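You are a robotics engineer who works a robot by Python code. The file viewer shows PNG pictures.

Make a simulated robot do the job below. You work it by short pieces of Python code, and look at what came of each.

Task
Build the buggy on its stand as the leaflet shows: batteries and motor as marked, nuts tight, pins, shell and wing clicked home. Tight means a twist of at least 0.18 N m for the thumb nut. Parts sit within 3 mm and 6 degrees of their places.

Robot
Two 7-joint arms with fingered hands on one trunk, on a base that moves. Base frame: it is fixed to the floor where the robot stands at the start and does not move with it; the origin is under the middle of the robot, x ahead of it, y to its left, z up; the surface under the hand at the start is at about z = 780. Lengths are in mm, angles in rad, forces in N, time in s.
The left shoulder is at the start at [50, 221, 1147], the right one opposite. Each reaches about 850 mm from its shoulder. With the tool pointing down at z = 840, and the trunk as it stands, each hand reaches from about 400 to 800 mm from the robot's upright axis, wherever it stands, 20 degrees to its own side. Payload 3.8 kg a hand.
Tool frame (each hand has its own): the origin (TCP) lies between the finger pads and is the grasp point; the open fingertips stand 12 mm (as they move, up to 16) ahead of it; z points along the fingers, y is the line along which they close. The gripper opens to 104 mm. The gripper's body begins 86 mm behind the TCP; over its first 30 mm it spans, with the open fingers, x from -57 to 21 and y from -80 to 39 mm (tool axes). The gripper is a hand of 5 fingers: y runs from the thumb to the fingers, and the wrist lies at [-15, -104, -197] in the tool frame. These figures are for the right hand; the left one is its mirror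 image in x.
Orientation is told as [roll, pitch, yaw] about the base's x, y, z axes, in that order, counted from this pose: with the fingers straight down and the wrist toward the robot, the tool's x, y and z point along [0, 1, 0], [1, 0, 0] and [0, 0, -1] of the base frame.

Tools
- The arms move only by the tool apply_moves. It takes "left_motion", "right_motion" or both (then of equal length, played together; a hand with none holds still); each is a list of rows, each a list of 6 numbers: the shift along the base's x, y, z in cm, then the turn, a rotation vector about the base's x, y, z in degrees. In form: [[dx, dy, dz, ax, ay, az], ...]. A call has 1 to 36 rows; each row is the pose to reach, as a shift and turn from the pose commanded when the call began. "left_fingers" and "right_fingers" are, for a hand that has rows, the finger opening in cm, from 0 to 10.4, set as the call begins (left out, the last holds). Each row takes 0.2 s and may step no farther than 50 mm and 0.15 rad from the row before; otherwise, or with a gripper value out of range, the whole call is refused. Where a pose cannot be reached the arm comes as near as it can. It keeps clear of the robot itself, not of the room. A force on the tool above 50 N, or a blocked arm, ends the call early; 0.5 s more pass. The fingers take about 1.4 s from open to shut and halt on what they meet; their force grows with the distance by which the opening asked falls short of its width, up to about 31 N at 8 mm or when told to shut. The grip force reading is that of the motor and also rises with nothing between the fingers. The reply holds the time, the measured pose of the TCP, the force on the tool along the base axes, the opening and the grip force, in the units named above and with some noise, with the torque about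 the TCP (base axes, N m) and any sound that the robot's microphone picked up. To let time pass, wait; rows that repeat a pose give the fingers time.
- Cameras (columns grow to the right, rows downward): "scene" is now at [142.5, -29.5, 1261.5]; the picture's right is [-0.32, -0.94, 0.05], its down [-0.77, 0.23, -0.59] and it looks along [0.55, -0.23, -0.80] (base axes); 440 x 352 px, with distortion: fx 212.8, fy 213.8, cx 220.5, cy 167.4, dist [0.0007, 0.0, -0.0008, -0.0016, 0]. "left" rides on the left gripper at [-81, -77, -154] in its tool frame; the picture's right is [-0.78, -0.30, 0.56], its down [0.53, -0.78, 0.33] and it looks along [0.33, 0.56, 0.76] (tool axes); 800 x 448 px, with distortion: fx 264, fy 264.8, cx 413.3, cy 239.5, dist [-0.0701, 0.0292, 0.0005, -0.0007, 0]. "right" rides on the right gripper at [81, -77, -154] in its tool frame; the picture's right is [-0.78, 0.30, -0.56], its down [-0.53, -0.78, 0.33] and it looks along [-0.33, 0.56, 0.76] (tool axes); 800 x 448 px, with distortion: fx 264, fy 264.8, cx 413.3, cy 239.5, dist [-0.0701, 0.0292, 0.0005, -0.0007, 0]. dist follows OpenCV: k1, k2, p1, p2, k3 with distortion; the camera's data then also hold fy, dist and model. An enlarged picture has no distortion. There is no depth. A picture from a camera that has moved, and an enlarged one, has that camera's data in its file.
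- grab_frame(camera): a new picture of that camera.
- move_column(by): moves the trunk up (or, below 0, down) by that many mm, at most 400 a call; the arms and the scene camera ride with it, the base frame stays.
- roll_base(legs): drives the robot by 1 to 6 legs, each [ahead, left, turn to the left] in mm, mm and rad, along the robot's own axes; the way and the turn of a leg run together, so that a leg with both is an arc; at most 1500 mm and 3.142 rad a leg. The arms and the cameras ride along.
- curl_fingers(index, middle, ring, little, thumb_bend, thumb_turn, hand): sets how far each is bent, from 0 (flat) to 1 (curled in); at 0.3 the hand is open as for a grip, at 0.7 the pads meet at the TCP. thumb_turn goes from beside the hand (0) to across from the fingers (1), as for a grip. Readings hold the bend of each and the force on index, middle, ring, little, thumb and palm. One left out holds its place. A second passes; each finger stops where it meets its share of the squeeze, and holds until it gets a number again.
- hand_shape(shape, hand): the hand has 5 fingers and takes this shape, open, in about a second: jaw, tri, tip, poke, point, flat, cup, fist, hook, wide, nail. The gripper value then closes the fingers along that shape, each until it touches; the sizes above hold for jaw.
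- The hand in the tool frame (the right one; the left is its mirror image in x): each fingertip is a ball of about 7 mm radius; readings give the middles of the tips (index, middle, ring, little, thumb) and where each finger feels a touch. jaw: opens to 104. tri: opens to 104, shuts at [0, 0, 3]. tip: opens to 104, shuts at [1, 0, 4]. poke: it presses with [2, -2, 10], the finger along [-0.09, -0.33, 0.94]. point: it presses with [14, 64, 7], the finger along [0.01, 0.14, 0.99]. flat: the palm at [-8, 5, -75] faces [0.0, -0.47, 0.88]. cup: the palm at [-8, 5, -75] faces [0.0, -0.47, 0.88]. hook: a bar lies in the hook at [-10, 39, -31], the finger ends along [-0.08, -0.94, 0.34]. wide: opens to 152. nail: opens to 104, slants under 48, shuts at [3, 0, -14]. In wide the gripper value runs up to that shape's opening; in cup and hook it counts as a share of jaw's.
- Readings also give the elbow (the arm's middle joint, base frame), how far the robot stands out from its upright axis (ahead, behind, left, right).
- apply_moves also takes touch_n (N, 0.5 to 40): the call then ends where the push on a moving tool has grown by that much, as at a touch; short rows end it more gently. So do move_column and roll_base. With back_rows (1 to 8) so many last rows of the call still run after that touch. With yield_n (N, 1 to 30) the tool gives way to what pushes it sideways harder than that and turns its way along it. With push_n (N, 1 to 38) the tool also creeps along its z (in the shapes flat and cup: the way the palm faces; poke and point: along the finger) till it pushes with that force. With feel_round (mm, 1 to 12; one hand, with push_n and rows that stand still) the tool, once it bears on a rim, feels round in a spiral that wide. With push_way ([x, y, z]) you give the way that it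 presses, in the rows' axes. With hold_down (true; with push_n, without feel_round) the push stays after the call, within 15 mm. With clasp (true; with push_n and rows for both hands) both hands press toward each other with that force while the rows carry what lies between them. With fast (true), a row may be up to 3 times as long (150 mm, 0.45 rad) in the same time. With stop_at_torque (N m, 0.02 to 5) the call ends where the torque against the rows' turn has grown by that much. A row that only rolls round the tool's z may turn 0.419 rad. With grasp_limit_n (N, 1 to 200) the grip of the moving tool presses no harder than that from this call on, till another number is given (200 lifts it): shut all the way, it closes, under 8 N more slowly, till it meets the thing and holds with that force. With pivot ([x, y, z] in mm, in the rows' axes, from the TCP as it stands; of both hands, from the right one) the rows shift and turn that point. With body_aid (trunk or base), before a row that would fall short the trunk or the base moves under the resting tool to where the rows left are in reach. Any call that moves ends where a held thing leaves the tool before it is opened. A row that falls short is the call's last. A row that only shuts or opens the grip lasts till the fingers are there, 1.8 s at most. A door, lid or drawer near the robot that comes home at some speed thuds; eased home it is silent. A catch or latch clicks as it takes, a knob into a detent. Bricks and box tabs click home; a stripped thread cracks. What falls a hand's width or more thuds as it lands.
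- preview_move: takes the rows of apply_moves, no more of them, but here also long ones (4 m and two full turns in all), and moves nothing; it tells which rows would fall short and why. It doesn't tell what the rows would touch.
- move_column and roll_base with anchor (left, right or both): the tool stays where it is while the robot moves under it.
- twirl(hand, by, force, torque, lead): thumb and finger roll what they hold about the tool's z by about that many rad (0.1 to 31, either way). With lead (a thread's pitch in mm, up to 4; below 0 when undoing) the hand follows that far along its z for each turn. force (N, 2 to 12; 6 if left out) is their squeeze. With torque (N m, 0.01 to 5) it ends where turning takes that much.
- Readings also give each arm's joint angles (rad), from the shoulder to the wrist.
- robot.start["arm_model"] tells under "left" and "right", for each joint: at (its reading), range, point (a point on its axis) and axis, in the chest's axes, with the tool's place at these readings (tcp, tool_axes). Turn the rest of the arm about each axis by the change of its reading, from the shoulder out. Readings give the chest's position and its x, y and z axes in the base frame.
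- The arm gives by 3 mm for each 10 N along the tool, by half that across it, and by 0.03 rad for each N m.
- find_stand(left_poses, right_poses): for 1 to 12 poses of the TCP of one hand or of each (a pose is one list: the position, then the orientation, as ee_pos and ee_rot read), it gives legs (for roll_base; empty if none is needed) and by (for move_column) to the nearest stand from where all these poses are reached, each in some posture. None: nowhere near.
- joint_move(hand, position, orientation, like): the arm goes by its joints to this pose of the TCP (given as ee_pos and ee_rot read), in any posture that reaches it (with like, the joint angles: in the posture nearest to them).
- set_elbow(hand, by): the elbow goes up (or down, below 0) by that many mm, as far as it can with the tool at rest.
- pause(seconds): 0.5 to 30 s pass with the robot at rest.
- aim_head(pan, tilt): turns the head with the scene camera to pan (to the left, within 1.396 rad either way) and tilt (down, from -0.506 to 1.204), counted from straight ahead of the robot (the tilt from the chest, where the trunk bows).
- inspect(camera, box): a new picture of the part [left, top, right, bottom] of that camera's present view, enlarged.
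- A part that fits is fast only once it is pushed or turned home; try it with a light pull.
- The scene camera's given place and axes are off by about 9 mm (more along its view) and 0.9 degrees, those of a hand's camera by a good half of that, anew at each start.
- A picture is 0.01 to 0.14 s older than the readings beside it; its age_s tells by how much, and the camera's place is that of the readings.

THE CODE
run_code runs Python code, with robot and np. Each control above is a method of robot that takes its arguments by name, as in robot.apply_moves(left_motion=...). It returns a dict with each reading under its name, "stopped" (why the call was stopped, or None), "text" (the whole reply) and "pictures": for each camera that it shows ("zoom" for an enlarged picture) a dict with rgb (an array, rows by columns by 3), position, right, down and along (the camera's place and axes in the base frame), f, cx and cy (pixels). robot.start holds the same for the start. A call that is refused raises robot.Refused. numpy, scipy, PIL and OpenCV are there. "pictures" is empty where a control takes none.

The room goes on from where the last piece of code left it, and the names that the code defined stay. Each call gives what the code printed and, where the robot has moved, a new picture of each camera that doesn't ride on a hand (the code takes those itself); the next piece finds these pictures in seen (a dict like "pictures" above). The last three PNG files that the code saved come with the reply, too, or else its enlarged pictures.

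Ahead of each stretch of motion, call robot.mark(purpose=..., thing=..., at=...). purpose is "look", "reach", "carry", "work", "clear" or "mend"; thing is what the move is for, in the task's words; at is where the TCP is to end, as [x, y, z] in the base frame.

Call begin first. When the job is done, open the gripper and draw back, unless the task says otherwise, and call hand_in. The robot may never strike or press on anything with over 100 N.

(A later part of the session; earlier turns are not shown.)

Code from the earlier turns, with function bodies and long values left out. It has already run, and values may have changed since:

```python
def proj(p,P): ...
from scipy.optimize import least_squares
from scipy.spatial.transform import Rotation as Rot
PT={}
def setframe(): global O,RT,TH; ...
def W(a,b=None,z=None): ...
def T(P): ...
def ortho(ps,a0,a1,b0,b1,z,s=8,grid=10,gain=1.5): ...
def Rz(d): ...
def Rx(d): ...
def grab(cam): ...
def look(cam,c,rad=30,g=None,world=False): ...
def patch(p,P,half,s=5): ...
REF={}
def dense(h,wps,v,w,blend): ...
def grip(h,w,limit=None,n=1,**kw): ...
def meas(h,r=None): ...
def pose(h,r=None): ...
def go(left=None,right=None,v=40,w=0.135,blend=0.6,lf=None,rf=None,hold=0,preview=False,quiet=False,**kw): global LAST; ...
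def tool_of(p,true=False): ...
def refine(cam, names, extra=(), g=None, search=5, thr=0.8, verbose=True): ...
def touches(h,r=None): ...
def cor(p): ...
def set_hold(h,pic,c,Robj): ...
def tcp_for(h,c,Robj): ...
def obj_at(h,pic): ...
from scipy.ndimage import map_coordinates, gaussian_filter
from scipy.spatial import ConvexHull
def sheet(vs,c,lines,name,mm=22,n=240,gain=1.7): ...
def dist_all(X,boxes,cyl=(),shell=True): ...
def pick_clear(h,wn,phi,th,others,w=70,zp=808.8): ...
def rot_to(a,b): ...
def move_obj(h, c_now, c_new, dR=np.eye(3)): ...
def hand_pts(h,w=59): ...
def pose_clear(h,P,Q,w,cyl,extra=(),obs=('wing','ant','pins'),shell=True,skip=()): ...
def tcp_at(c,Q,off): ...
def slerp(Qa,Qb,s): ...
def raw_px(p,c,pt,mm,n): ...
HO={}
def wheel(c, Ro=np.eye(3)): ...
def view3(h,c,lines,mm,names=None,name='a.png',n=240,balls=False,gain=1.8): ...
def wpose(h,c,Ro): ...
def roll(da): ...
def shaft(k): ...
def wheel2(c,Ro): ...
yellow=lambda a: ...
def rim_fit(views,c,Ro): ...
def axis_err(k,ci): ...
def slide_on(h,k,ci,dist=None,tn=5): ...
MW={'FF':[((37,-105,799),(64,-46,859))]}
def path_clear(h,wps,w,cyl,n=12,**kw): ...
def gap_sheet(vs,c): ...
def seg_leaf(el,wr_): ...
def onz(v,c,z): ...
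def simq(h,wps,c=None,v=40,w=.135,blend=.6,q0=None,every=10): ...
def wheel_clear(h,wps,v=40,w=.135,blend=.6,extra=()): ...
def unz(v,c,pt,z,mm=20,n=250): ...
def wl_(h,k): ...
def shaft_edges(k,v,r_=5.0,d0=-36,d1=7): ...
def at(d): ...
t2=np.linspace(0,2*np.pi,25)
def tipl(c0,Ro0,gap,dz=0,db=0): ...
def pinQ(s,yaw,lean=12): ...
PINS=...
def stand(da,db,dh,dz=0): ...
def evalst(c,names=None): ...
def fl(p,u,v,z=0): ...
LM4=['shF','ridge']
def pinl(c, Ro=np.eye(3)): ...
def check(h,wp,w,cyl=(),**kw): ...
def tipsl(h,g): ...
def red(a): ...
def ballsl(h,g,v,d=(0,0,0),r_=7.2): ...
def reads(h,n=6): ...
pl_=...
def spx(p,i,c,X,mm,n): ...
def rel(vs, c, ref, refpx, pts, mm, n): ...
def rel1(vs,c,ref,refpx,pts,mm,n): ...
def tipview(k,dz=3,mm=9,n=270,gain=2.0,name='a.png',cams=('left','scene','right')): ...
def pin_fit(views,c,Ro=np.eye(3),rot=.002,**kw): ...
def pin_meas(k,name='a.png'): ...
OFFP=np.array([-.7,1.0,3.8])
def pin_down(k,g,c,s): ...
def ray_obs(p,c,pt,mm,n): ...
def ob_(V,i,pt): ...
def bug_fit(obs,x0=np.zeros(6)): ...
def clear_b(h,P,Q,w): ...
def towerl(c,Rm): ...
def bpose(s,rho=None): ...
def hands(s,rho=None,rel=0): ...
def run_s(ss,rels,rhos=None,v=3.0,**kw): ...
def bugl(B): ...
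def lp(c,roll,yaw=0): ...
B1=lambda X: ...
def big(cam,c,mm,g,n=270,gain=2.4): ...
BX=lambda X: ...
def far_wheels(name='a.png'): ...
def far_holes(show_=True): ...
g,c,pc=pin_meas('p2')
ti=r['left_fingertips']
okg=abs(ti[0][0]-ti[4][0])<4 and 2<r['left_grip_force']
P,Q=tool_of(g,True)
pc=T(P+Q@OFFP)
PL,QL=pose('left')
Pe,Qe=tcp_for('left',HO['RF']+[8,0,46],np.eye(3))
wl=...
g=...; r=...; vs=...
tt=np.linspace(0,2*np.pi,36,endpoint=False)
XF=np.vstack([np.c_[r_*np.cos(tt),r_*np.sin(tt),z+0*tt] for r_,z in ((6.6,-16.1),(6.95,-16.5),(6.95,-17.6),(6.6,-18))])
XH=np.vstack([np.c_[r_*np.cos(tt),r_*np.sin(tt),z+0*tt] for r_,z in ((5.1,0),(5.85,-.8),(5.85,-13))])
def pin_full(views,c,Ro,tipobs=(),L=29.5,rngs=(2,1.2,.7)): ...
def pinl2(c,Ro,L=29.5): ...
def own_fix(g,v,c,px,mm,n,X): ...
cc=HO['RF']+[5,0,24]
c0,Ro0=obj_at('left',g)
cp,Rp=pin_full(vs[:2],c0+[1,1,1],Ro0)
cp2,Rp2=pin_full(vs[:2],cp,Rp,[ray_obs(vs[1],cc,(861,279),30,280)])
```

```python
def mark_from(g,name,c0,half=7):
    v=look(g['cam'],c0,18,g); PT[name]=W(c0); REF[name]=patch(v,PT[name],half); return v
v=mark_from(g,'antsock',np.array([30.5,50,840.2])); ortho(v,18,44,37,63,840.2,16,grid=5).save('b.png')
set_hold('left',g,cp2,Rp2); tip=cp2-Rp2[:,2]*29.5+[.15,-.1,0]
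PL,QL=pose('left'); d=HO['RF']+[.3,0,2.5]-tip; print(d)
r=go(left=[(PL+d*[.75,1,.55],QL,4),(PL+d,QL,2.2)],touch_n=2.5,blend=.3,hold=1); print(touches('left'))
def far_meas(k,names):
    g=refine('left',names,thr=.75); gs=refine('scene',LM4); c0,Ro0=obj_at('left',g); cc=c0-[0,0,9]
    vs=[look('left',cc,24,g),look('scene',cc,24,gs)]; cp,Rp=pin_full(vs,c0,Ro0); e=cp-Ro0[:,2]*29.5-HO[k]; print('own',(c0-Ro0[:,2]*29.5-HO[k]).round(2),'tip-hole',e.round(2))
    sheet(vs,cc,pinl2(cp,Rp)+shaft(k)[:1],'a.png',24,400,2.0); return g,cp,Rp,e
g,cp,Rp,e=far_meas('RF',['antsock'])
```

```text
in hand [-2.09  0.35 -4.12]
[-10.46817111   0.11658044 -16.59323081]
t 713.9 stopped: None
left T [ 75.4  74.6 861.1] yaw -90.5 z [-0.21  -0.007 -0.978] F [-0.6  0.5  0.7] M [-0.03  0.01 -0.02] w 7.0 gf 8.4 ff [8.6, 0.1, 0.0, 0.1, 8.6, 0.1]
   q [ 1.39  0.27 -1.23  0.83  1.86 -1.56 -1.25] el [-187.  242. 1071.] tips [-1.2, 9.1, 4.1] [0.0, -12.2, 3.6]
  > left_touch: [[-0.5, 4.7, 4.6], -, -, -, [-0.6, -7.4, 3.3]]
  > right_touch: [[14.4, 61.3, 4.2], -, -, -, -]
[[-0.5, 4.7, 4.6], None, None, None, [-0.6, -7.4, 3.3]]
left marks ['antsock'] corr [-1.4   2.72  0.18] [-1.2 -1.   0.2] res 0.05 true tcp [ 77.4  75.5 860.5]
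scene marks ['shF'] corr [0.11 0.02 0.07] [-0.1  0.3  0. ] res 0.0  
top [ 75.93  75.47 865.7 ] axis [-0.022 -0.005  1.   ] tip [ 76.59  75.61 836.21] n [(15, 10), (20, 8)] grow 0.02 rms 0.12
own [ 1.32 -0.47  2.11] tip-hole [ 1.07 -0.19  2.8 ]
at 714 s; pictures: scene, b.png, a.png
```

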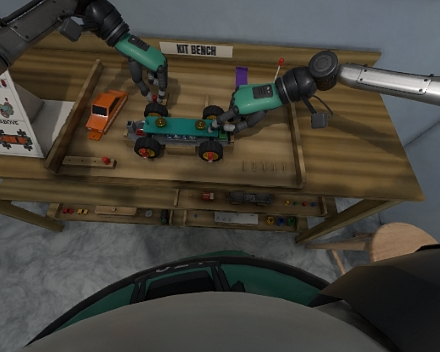

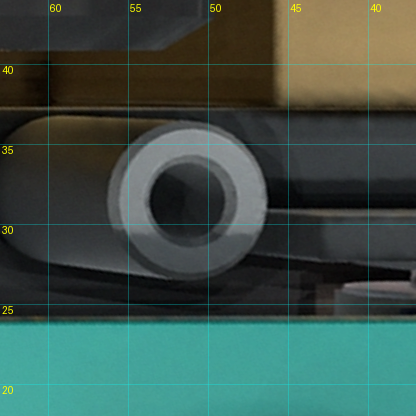

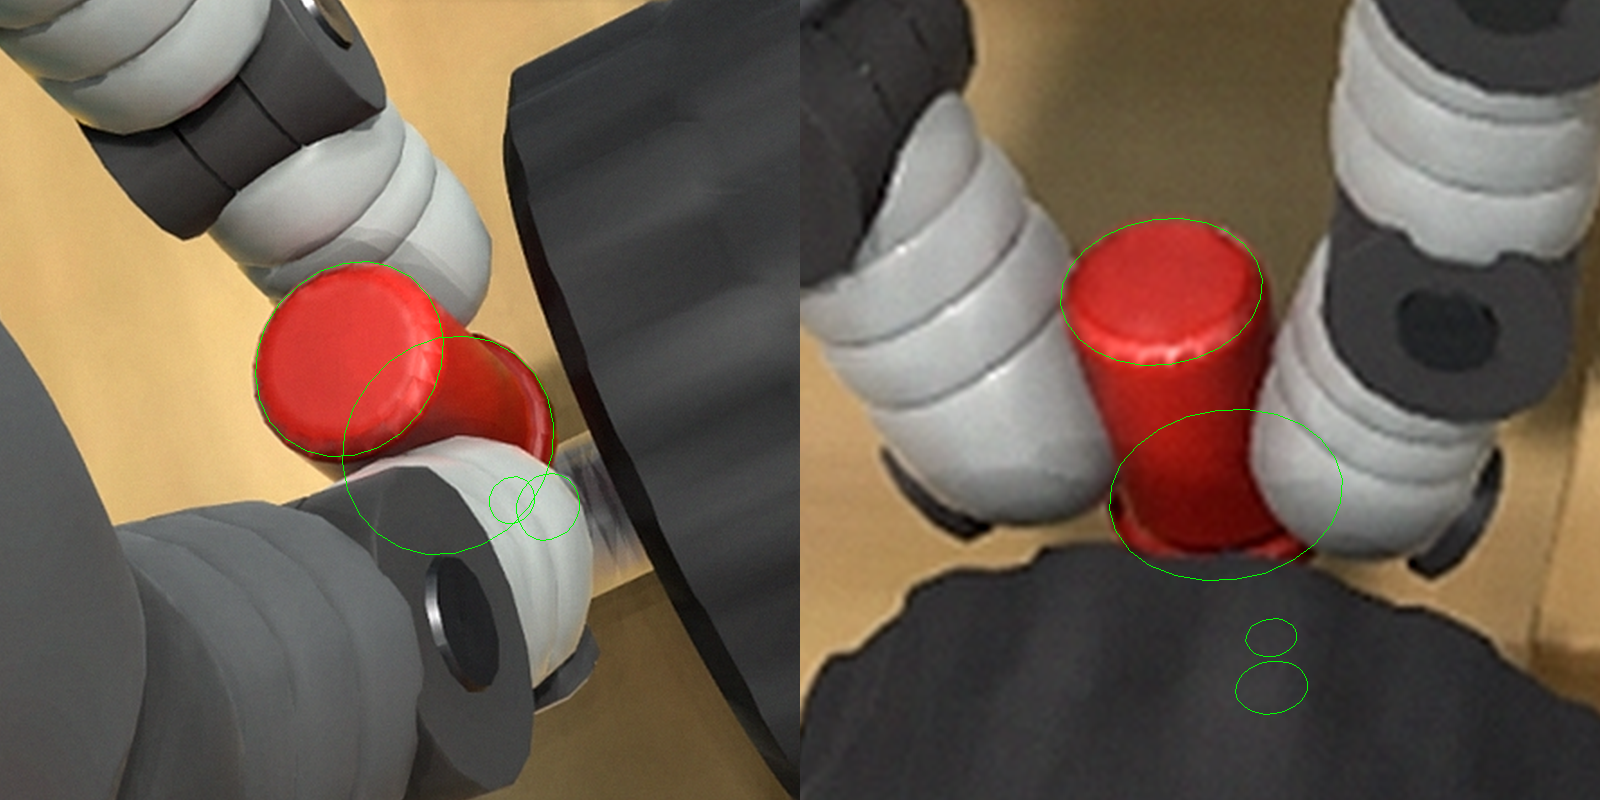

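```python
PL,QL=pose('left'); d=np.array([-1.25,.2,0])
r=go(left=[(PL+d+[0,0,-.6],QL,1),(PL+d+[0,0,-5],QL,1.5),(PL+d+[0,0,-9.5],QL,2)],touch_n=3,blend=.2); print(touches('left'),pose('left')[0]-PL,r['left_fingertips'][0],r['left_fingertips'][4])
g,cp,Rp,e=far_meas('RF',['antsock'])
```

```text
t 716.3 stopped: stopped in row 8 (left hand): the force on the tool changed by as much as was asked; the commanded pose now lies on the row's line, as far along as the tool got
left T [ 73.8  74.  852.2] yaw -90.5 z [-0.211 -0.005 -0.977] F [-0.4  0.5 -0.4] M [-0.03  0.01 -0.02] w 7.1 gf 9.0 ff [8.8, 0.0, 0.0, 0.0, 8.9, 0.1]
   q [ 1.38  0.27 -1.23  0.83  1.85 -1.55 -1.25] el [-190.  243. 1064.] tips [-1.2, 9.1, 4.1] [0.0, -12.2, 3.6]
  > left_touch: [[-0.7, 3.9, 4.4], -, -, -, [-0.6, -6.3, 3.1]]
  > right_touch: [[13.9, 60.9, 3.9], -, -, -, -]
  > stopped in row 8 (left hand): the force on the tool changed by as much as was asked; the commanded pose now lies on the row's line, as far along as the tool got
[[-0.7, 3.9, 4.4], None, None, None, [-0.6, -6.3, 3.1]] [-0.47929553 -3.03525809 -7.16988591] [-1.2, 9.1, 4.1] [0.0, -12.2, 3.6]
left marks ['antsock'] corr [-1.67  2.14  0.2 ] [-1.1 -1.   0.2] res 0.05 true tcp [ 75.9  75.4 852.8]
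scene marks ['shF'] corr [0.11 0.03 0.07] [-0.1  0.3  0. ] res 0.0  
top [ 74.49  75.65 857.75] axis [-0.049  0.056  0.997] tip [ 75.93  74.   828.33] n [(17, 3), (18, 0)] grow -0.03 rms 0.13
own [-0.19 -0.52 -5.65] tip-hole [-0.44 -0.02 -5.15]
at 716 s; pictures: scene, a.png
```

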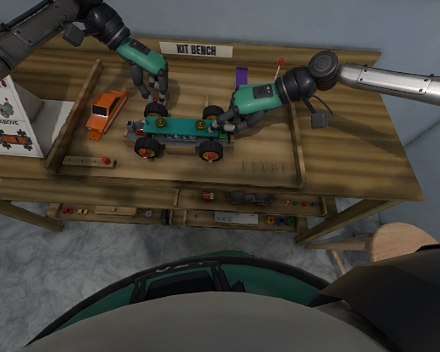

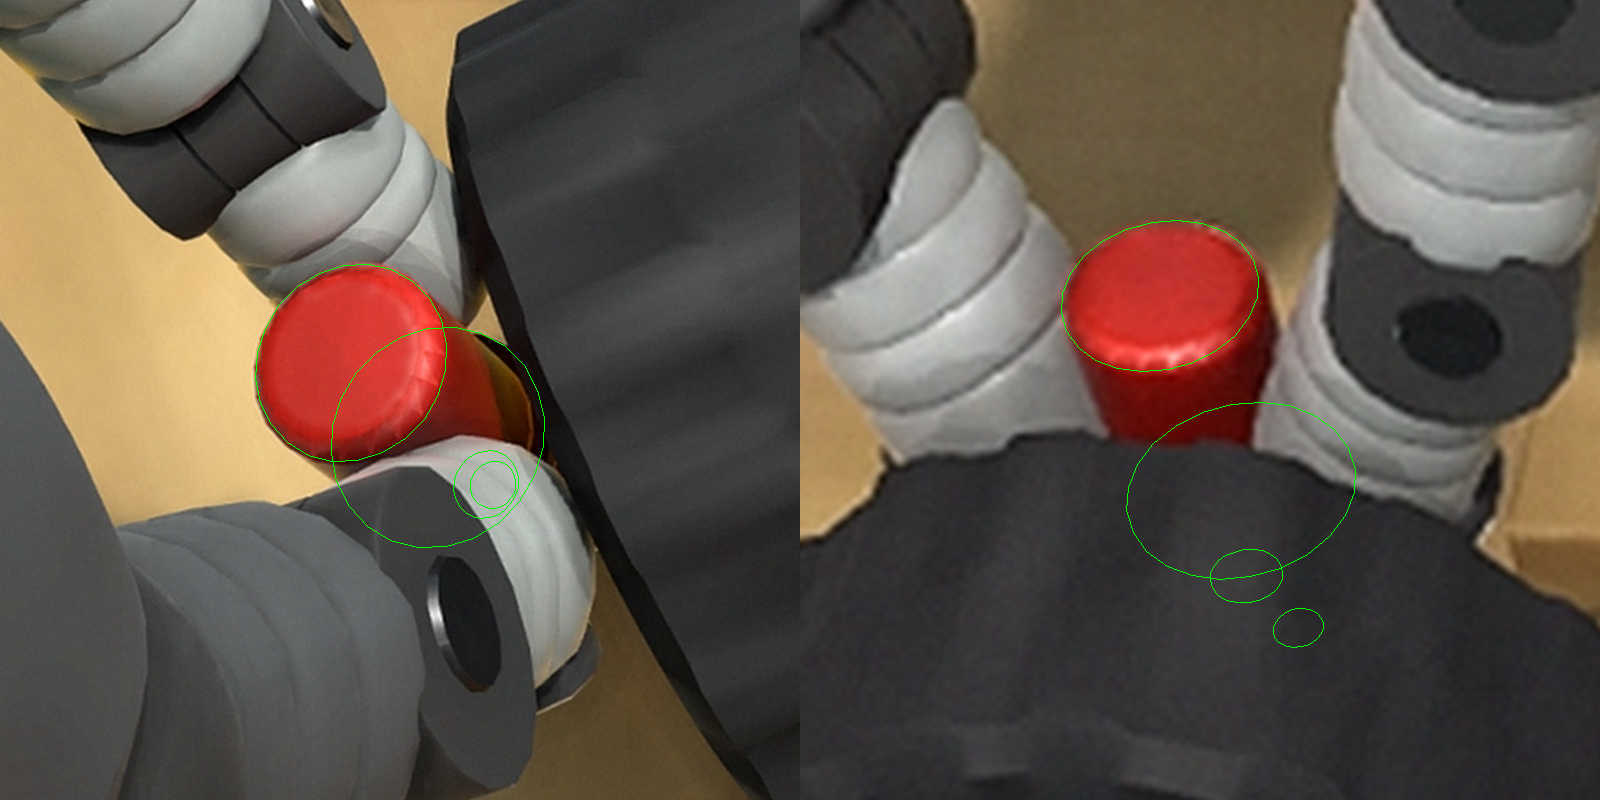

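```python
PL,QL=pose('left')
robot.mark(purpose='work',thing='press the rear far pin home',at=[float(x) for x in W(PL-[0,0,7])])
r=go(left=[(PL+[.3,0,-14.5],QL,1.6)],touch_n=16,blend=.2,grasp_limit_n=22); print(touches('left'),pose('left')[0]-PL,r['left_fingertips'][0],r['left_fingertips'][4]); print(r['right_ft_force'])
if 'snap' in r['text']:
    PL,QL=pose('left'); Fz=r['left_ft_force'][2]
    r=go(left=[(PL+[.3,0,(Fz+2.8)/1.58],QL,3)],blend=.2,hold=2); print(touches('left'))
g,cp,Rp,e=far_meas('RF',['antsock'])
```

```text
t 718.8 stopped: None
left T [ 74.8  74.2 842.8] yaw -90.5 z [-0.209 -0.009 -0.978] F [-0.2  0.2 10.5] M [-0.01  0.04  0.01] w 5.8 gf 21.7 ff [22.9, 0.1, 0.0, 0.0, 23.9, 0.0]
   q [ 1.37  0.25 -1.22  0.79  1.84 -1.54 -1.28] el [-190.  239. 1062.] tips [-1.2, 9.1, 4.1] [-1.4, -11.2, 2.1]
  > left_touch: [[-1.6, 4.5, 3.8], -, -, -, [-0.9, -7.3, 3.0]]
  > right_touch: [[13.2, 61.4, 4.1], -, -, -, -]
  > heard: snap
[[-1.6, 4.5, 3.8], None, None, None, [-0.9, -7.3, 3.0]] [  0.3   0.  -14.5] [-1.2, 9.1, 4.1] [-1.4, -11.2, 2.1]
[0.3, 0.9, 18.0]
t 720.1 stopped: None
left T [ 73.7  74.9 845.5] yaw -90.5 z [-0.21  -0.007 -0.978] F [ 0.4 -0.7 -1. ] M [-0.01 -0.01 -0.01] w 5.3 gf 21.7 ff [21.0, 0.1, 0.1, 0.0, 20.9, 0.1]
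   q [ 1.37  0.26 -1.22  0.82  1.84 -1.54 -1.27] el [-190.  240. 1064.] tips [-1.2, 9.1, 4.1] [0.1, -11.0, 2.0]
  > left_touch: [[-1.1, 5.3, 4.4], -, -, -, [-0.1, -7.0, 2.8]]
  > right_touch: [[14.5, 61.0, 3.6], -, -, -, -]
[[-1.1, 5.3, 4.4], None, None, None, [-0.1, -7.0, 2.8]]
left marks ['antsock'] corr [-1.66  3.21  0.21] [-1.2 -1.   0.2] res 0.06 true tcp [ 76.1  75.5 846.5]
scene marks ['shF'] corr [0.13 0.03 0.08] [-0.1  0.4  0. ] res 0.01  
top [ 74.71  74.54 850.67] axis [-0.169 -0.015  0.986] tip [ 79.68  74.98 821.59] n [(18, 1), (16, 0)] grow -0.06 rms 0.13
own [  0.06  -0.42 -11.9 ] tip-hole [ -0.18  -1.11 -12.23]
at 720 s; pictures: scene, a.png
```

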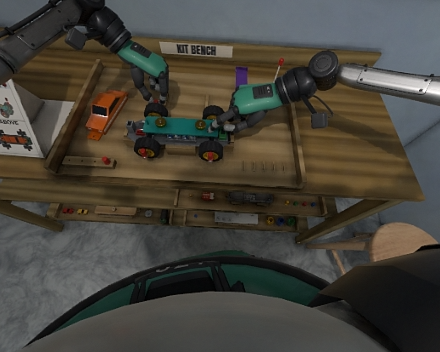

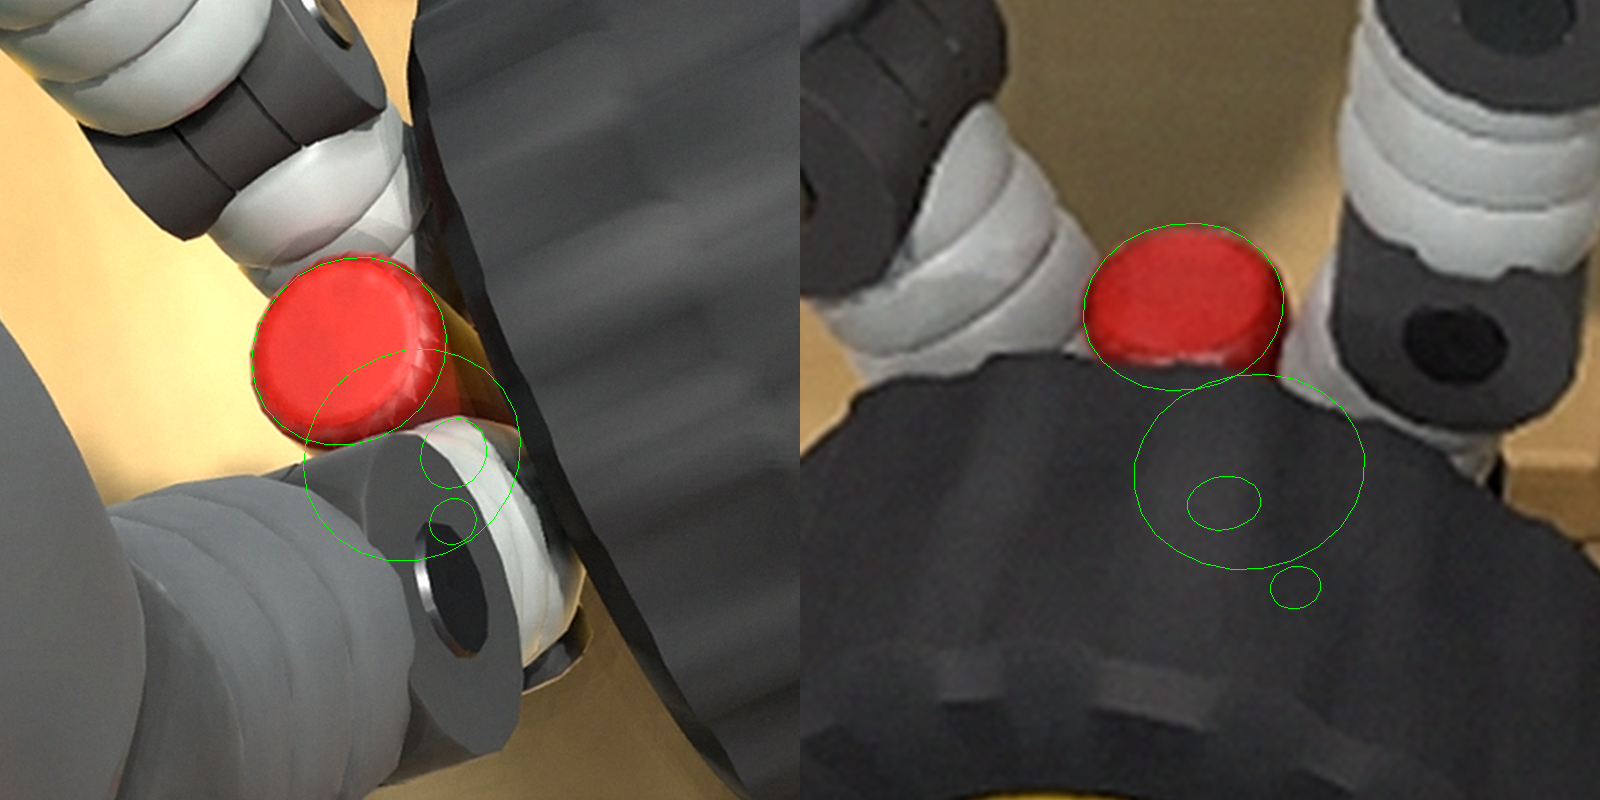

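```python
PL,QL=pose('left')
r=go(left=[(PL+[0,0,1.8],QL,2)],blend=.15,hold=2)
if r['left_ft_force'][2]<-1.5:
    PL,QL=pose('left'); robot.mark(purpose='clear',thing='rear far pin',at=[float(x) for x in W(PL+[10,0,32])])
    r=go(left=[(PL+[.3,0,-1.5],QL,2)],lf=22,blend=.15,hold=1,quiet=True)
    MW['pRF']=[((68,69,833),(82.5,83,852))]
    PL,QL=pose('left'); QP=pinQ(1,-20); Ph=tcp_at(PINS['p1']+[0,0,13],QP,OFFP)
    wl=[(PL+[4,0,12],QL,10),(PL+[10,2,34],QL,20),((45,120,890),slerp(QL,QP,.3)),((-58,165,872),slerp(QL,QP,.9)),(Ph+[2,0,10],QP,20),(Ph,QP,8)]
    if check('left',wl,22):
        robot.mark(purpose='reach',thing='last pin',at=[float(x) for x in W(Ph)])
        r=go(left=wl,blend=.45); g,c,pc=pin_meas('p1'); gs=far_holes()
```

```text
t 721.0 stopped: None
left T [ 73.9  75.2 846.7] yaw -90.5 z [-0.211 -0.007 -0.977] F [ 0.3  0.2 -5. ] M [-0.05 -0.02  0.04] w 5.3 gf 21.5 ff [20.2, 0.0, 0.0, 0.1, 19.9, 0.0]
   q [ 1.37  0.26 -1.22  0.82  1.84 -1.54 -1.26] el [-190.  240. 1064.] tips [-1.2, 9.1, 4.1] [0.1, -11.0, 2.0]
  > left_touch: [[-1.5, 5.1, 3.8], -, -, -, [0.5, -6.6, 3.0]]
  > right_touch: [[14.0, 62.4, 3.4], -, -, -, -]
left err 0.0 margin 0.32 [ 0.84  1.36 -1.06  2.2   1.27 -0.72  0.29] [-447.  415. 1095.] [(-1.3, 0), (2.1, 5), (14.5, 1), (16.0, 1), (16.7, 5), (7.8, 0)]
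t 726.7 stopped: None
left T [-86.3 173.7 838.8] yaw -19.8 z [-0.069 -0.195 -0.978] F [0.4 0.1 0.1] M [-0.01  0.01 -0.02] w 24.9 gf 0.1 ff [0.0, 0.1, 0.0, 0.1, 0.0, 0.1]
   q [ 0.97  1.37 -1.19  2.2   1.27 -0.7   0.31] el [-444.  417. 1102.] tips [0.3, 19.7, 3.9] [-1.0, -18.6, 2.7]
  > right_touch: [[13.9, 62.0, 4.0], -, -, -, -]
fit [-88.32 167.85 829.91] axis [ 0.001 -0.001  1.   ] rot [0. 0. 0.] n [47] rms 0.2
pin [-84.38 168.45 822.  ] pinch [-85.21 170.64 835.43]
no marks
no marks
RF near [-74.   76.3 833.6] wheel [ 41.5  75.8 827.7] hole [ 75.5  75.6 833.4] wheel out by -0.7
FF near [-73.5 -74.7 833.6] wheel [ 43.4 -74.1 827.7] hole [ 76.  -73.9 833.4] wheel out by 0.7
at 727 s; pictures: scene, a.png
```

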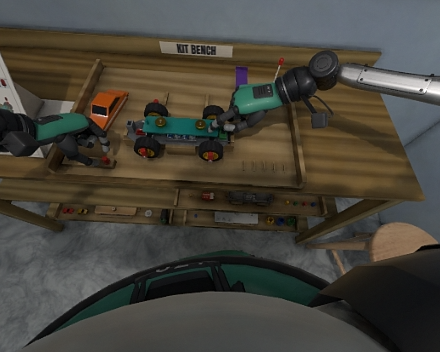

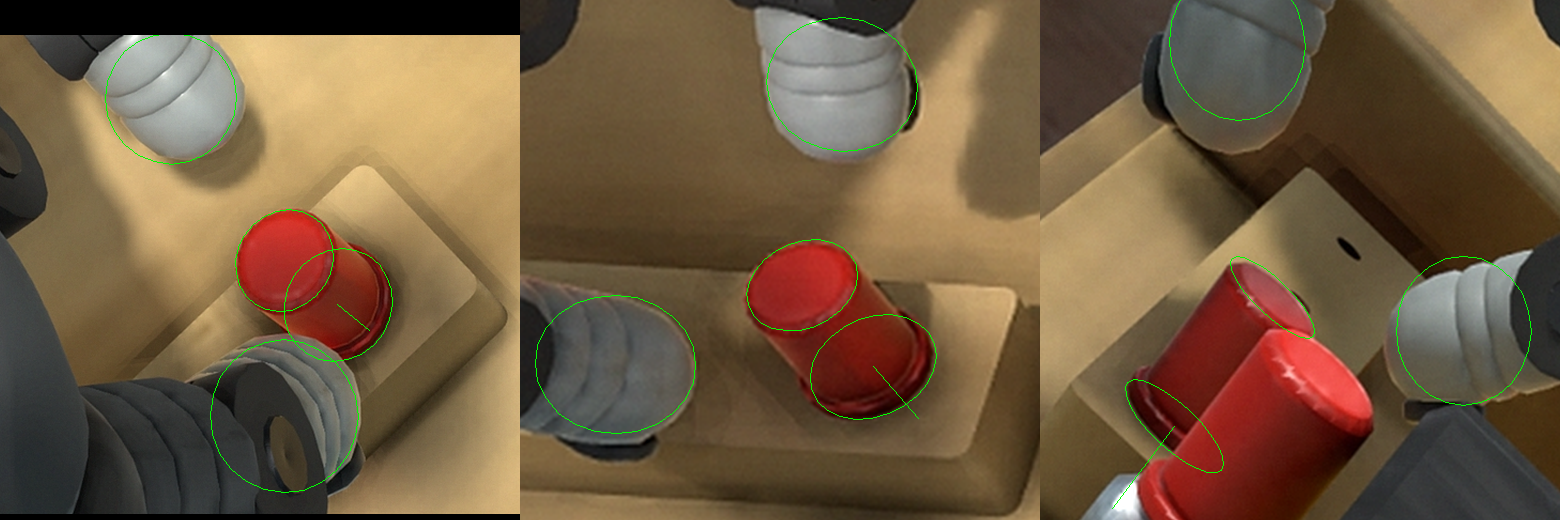

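```python
r=pin_down('p1',g,c,1)
g,c,pc=pin_meas('p1')
```

```text
shift [  1.    -1.73 -19.23]
t 728.3 stopped: None
left T [-86.6 169.8 819.6] yaw -19.8 z [-0.071 -0.194 -0.978] F [-0.2 -0.2  0.1] M [-0.01  0.01  0.01] w 24.9 gf 0.1 ff [0.0, 0.0, 0.0, 0.0, 0.0, 0.0]
   q [ 0.94  1.34 -1.21  2.18  1.22 -0.67  0.32] el [-442.  414. 1091.] tips [0.3, 19.7, 3.9] [-1.0, -18.6, 2.7]
  > right_touch: [[14.9, 61.6, 4.3], -, -, -, -]
fit [-86.64 168.72 824.54] axis [0. 0. 1.] rot [-0.  0.  0.] n [45] rms 0.14
pin [-85.25 168.97 822.  ] pinch [-85.26 168.01 817.05]
no marks
at 728 s; pictures: scene, a.png
```

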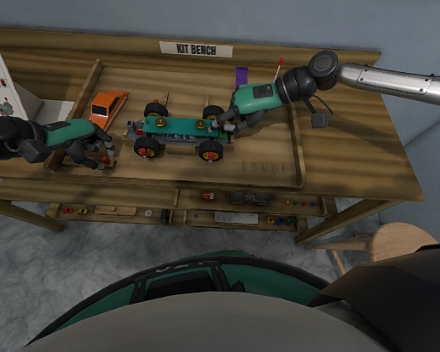

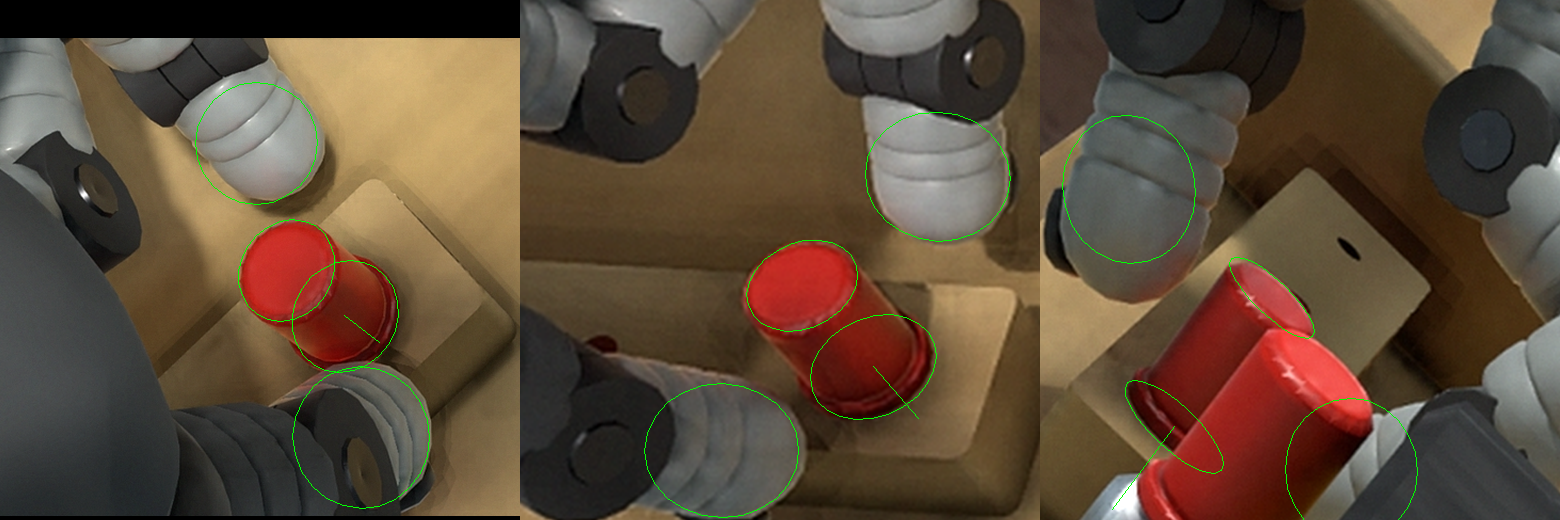

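```python
PL,QL=pose('left')
r=go(left=[(PL+[.3,1.3,-.7],QL,3)],lf=0,grasp_limit_n=7.5,blend=.1,hold=5); print(touches('left'))
ti=r['left_fingertips']; okg=abs(ti[0][0]-ti[4][0])<4 and 2<r['left_grip_force']; print(ti[0],ti[4])
g=grab('left'); P,Q=tool_of(g,True); pc=T(P+Q@OFFP); set_hold('left',g,pc+[0,0,6],Rz(70))
PL,QL=pose('left'); Pe,Qe=tcp_for('left',HO['FF']+[7,0,45],np.eye(3)); print(Pe)
wl=[(PL+[0,0,14],QL,7),(PL+[2,-2,48],QL,20),((-10,135,900),slerp(QL,Qe,.35)),((72,60,904),slerp(QL,Qe,.9)),((90,-40,892),Qe,30),(Pe+[1,2,5],Qe,15),(Pe,Qe,6)]
def hand_gap(wl,w=11):
    PRm,QRm=meas('right'); A=hand_pts('right',0); A[0]=(14,62,0,7); A[1]=(14,66,4,4); A[2]=(12,58,-20,9); A[3]=(9,50,-42,10); XR_=PRm+A[:,:3]@(RT.T@QRm).T; P_,qq,n=dense('left',wl,40,.135,.45); B=hand_pts('left',w); out=[]
    for i in range(0,len(P_),10):
        XL=P_[i]+B[:,:3]@(RT.T@Rot.from_quat(qq[i]).as_matrix()).T; out.append((np.linalg.norm(XL[:,None]-XR_[None],axis=2)-B[:,3:4]-A[None,:,3]).min())
    return round(min(out),1)
print('gap to the right hand',hand_gap(wl+[(Pe+[-7,0,-32],Qe)]))
if okg and check('left',wl,11):
    robot.mark(purpose='carry',thing='last pin to the front far axle end',at=[float(x) for x in W(Pe)])
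    r=go(left=wl,blend=.45,grasp_limit_n=9); print(touches('left'),r['left_fingertips'])
    gs=far_holes()
    g,vs=view3('left',HO['FF']+[5,0,24],pl_('FF'),30,name='a.png',n=280)
```

```text
t 730.0 stopped: None
left T [-83.1 170.7 819.6] yaw -19.8 z [-0.071 -0.194 -0.978] F [-0.9 -0.5 -0.3] M [0.   0.05 0.03] w 9.0 gf 7.6 ff [5.6, 0.1, 0.0, 0.0, 6.2, 0.1]
   q [ 0.94  1.34 -1.21  2.17  1.23 -0.67  0.32] el [-442.  414. 1091.] tips [-0.6, 11.4, 3.8] [1.3, -10.7, 2.7]
  > left_touch: [[-0.5, 6.2, 3.3], -, -, -, [-0.2, -5.4, 2.7]]
  > right_touch: [[13.4, 60.8, 3.8], -, -, -, -]
[[-0.5, 6.2, 3.3], None, None, None, [-0.2, -5.4, 2.7]]
[-0.6, 11.4, 3.8] [1.3, -10.7, 2.7]
in hand [-1.95  1.   -2.07]
[ 84.46185982 -72.8901856  875.96972967]
gap to the right hand 17.3
left err 0.0 margin 0.31 [ 1.43 -0.04 -1.26  0.71  1.82 -1.44 -1.08] [-165.  155. 1081.] [(-3.4, 5), (0.4, 5), (29.9, 1), (32.8, 1), (28.7, 1), (17.4, 1), (13.4, 1)]
t 734.6 stopped: None
left T [ 84.1 -71.7 876.3] yaw -89.6 z [-0.207  0.001 -0.978] F [-0.6 -0.1  0.3] M [-0.02 -0.01 -0.04] w 9.4 gf 9.1 ff [7.6, 0.0, 0.0, 0.0, 7.6, 0.0]
   q [ 1.45 -0.03 -1.3   0.71  1.86 -1.42 -1.08] el [-162.  155. 1082.] tips [-1.3, 10.2, 3.6] [-1.6, -10.9, 2.4]
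  > left_touch: [[-0.9, 6.0, 3.4], -, -, -, [-0.2, -5.8, 4.1]]
  > right_touch: [[13.4, 61.6, 3.9], -, -, -, -]
[[-0.9, 6.0, 3.4], None, None, None, [-0.2, -5.8, 4.1]] [[-1.3, 10.2, 3.6], [7.5, -2.2, -58.6], [24.8, -4.9, -66.6], [37.6, -4.8, -71.0], [-1.6, -10.9, 2.4]]
RF near [-74.1  76.4 833.6] wheel [ 41.3  75.9 827.7] hole [ 75.4  75.8 833.4] wheel out by -0.7
FF near [-73.5 -74.6 833.6] wheel [ 43.2 -73.9 827.7] hole [ 76.  -73.8 833.4] wheel out by 0.5
no marks
no marks
scene marks ['shF'] corr [ 0.08 -0.03  0.04] [0.1 0.2 0.1] res 0.0  
left pinch centre [ 82.7 -70.8 873.3]
pin top [ 83.3 -72.2 878.4] [-0.001 -0.004  1.   ]
at 735 s; pictures: scene, a.png
```

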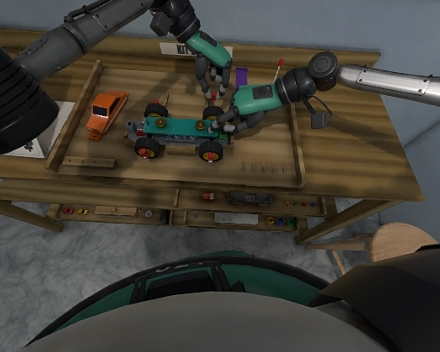

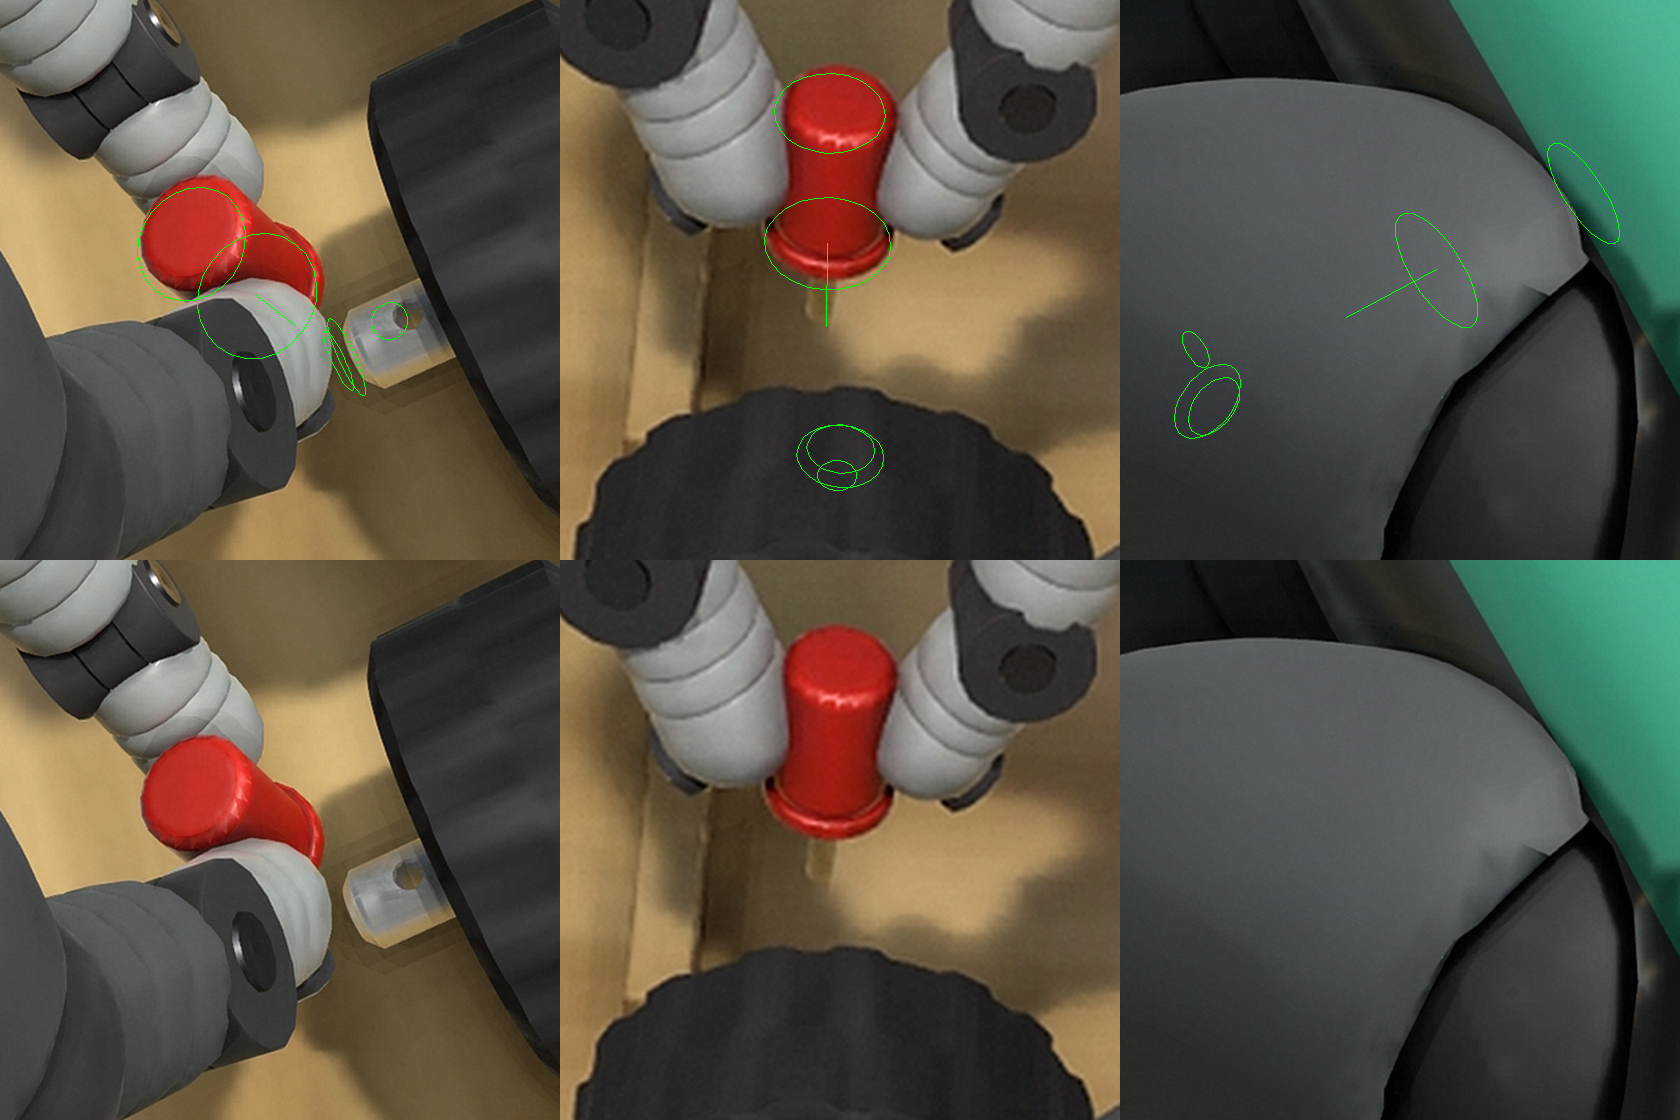

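```python
cc=HO['FF']+[5,0,24]
own_fix(g,vs[0],cc,(407,317.5),30,280,HO['FF'])
c0,Ro0=obj_at('left',g)
cp,Rp=pin_full(vs[:2],c0+[0,-.7,0],Ro0); cp2,Rp2=pin_full(vs[:2],cp,Rp,[ray_obs(vs[1],cc,(820.5,311),30,280)])
sheet(vs[:2],cc+[3,0,5],pinl2(cp2,Rp2)+shaft('FF')[:1],'a.png',24,400,2.0)
sheet([look('left',(35,-60,840),45,g)],np.array([35,-60,840.]),[],'b.png',40,350,2.0);
```

```text
left marks ['hole'] corr [-1.71  0.36  0.05] [-0.3 -1.1  0.2] res 0.05 true tcp [ 86.6 -71.4 876.5]
top [ 84.32 -73.45 879.21] axis [ 0.01  -0.071  0.997] tip [ 84.02 -71.35 849.79] n [(17, 12), (18, 19)] grow 0.05 rms 0.17
top [ 84.31 -73.48 879.21] axis [ 0.008 -0.073  0.997] tip [ 84.07 -71.33 849.79] n [(17, 12), (17, 19)] grow 0.06 rms 0.17
at 735 s; pictures: a.png, b.png
```

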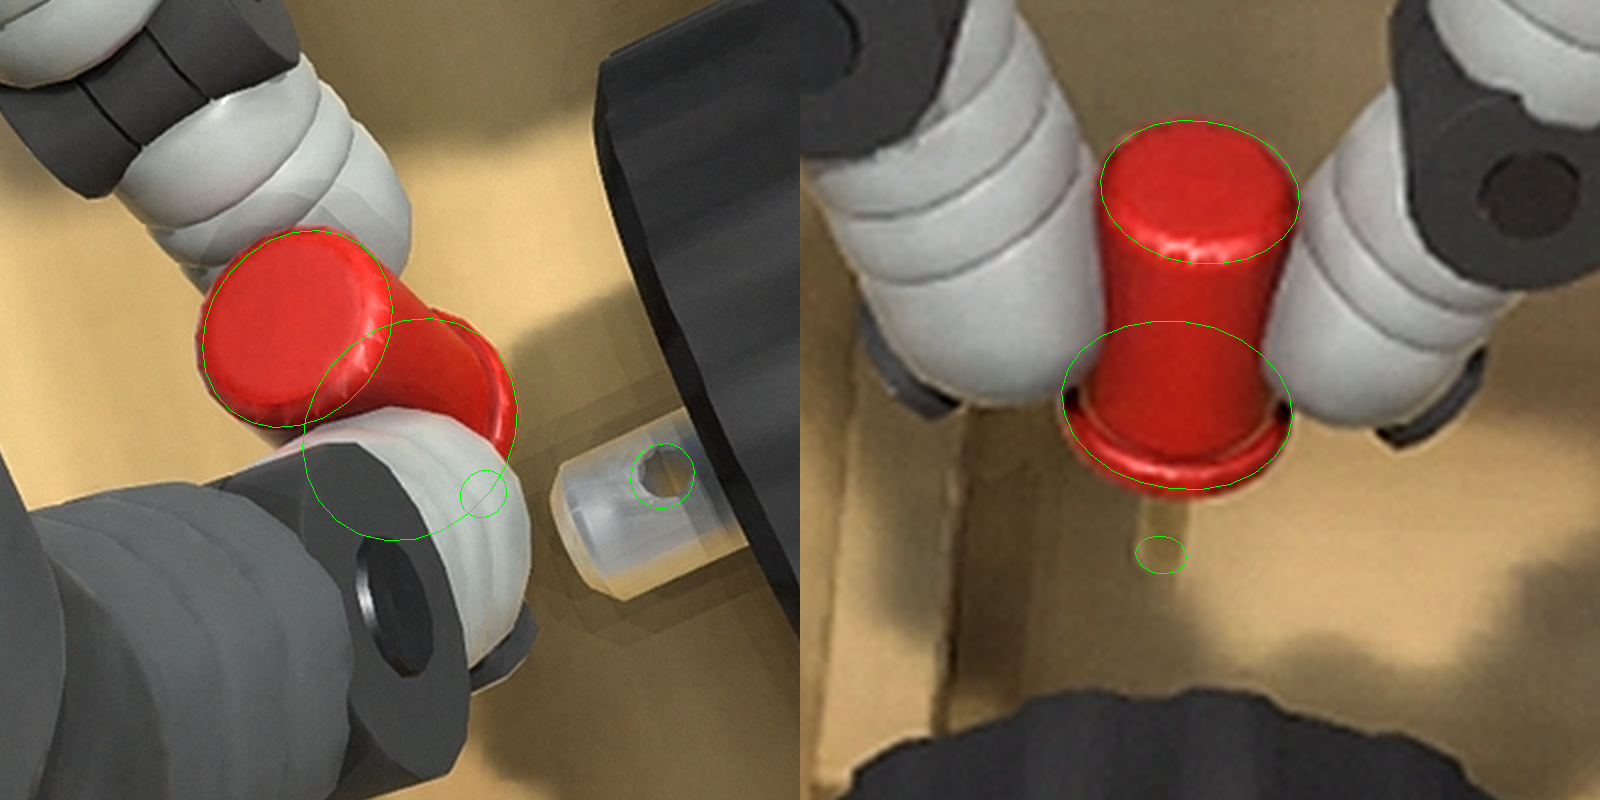

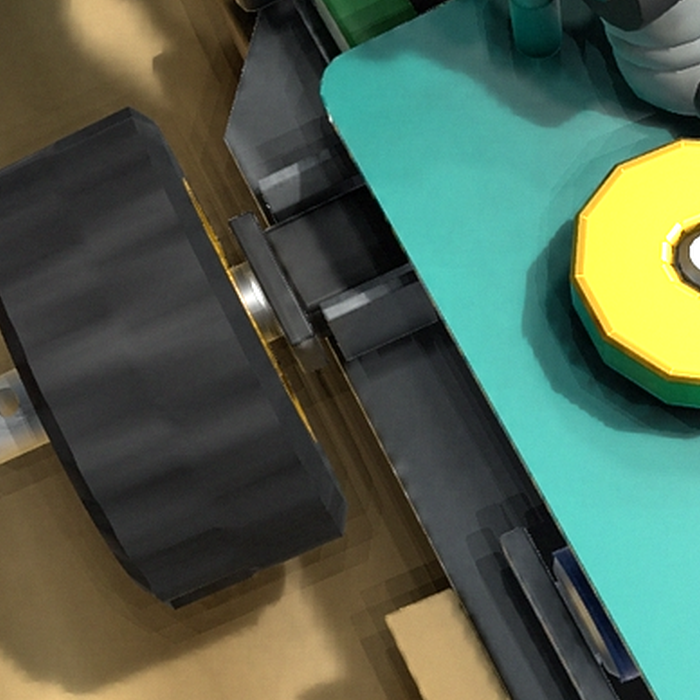

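```python
mark_from(g,'blockc',np.array([44.5,-35,825.]),6); mark_from(g,'deckc',np.array([21,-87,850.7]),6)
set_hold('left',g,cp2,Rp2); tip=cp2-Rp2[:,2]*29.5
PL,QL=pose('left'); Pn,Qn=move_obj('left',tip,HO['FF']+[-.1,0,2.6],Rx(-3.9)); d=Pn-PL; print(d)
wl=[(PL+d*[.75,1,.55],Qn,4),(Pn,Qn,2.2)]
r=go(left=wl,touch_n=2.5,blend=.3,hold=1); print(touches('left'))
g,cp,Rp,e=far_meas('FF',['blockc','deckc'])
```

```text
in hand [-2.85  2.04 -2.18]
[ -8.17622173  -0.64908648 -13.74666067]
t 736.7 stopped: None
left T [ 75.  -72.7 862.1] yaw -89.6 z [-0.206 -0.061 -0.977] F [ 0.8 -0.6 -0.4] M [-0.01  0.02  0.04] w 8.5 gf 8.9 ff [7.5, 0.0, 0.1, 0.0, 7.4, 0.0]
   q [ 1.39  0.03 -1.28  0.8   1.87 -1.38 -1.09] el [-173.  174. 1066.] tips [-1.3, 10.2, 3.6] [-0.3, -10.4, 2.7]
  > left_touch: [[-1.3, 6.4, 2.7], -, -, -, [-0.6, -5.9, 3.4]]
  > right_touch: [[13.8, 61.4, 4.1], -, -, -, -]
[[-1.3, 6.4, 2.7], None, None, None, [-0.6, -5.9, 3.4]]
left marks ['blockc', 'deckc'] corr [-1.28  1.69  0.41] [-0.8 -0.9  0.5] res 0.06 true tcp [ 77.8 -72.3 862.6]
scene marks ['shF'] corr [0.12 0.04 0.07] [-0.1  0.4 -0. ] res 0.0  
top [ 75.75 -73.85 865.48] axis [ 0.067 -0.002  0.998] tip [ 73.77 -73.78 836.05] n [(19, 3), (23, 4)] grow -0.03 rms 0.17
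own [-0.7  -0.16  2.49] tip-hole [-0.41  0.15  2.58]
at 737 s; pictures: scene, a.png
```

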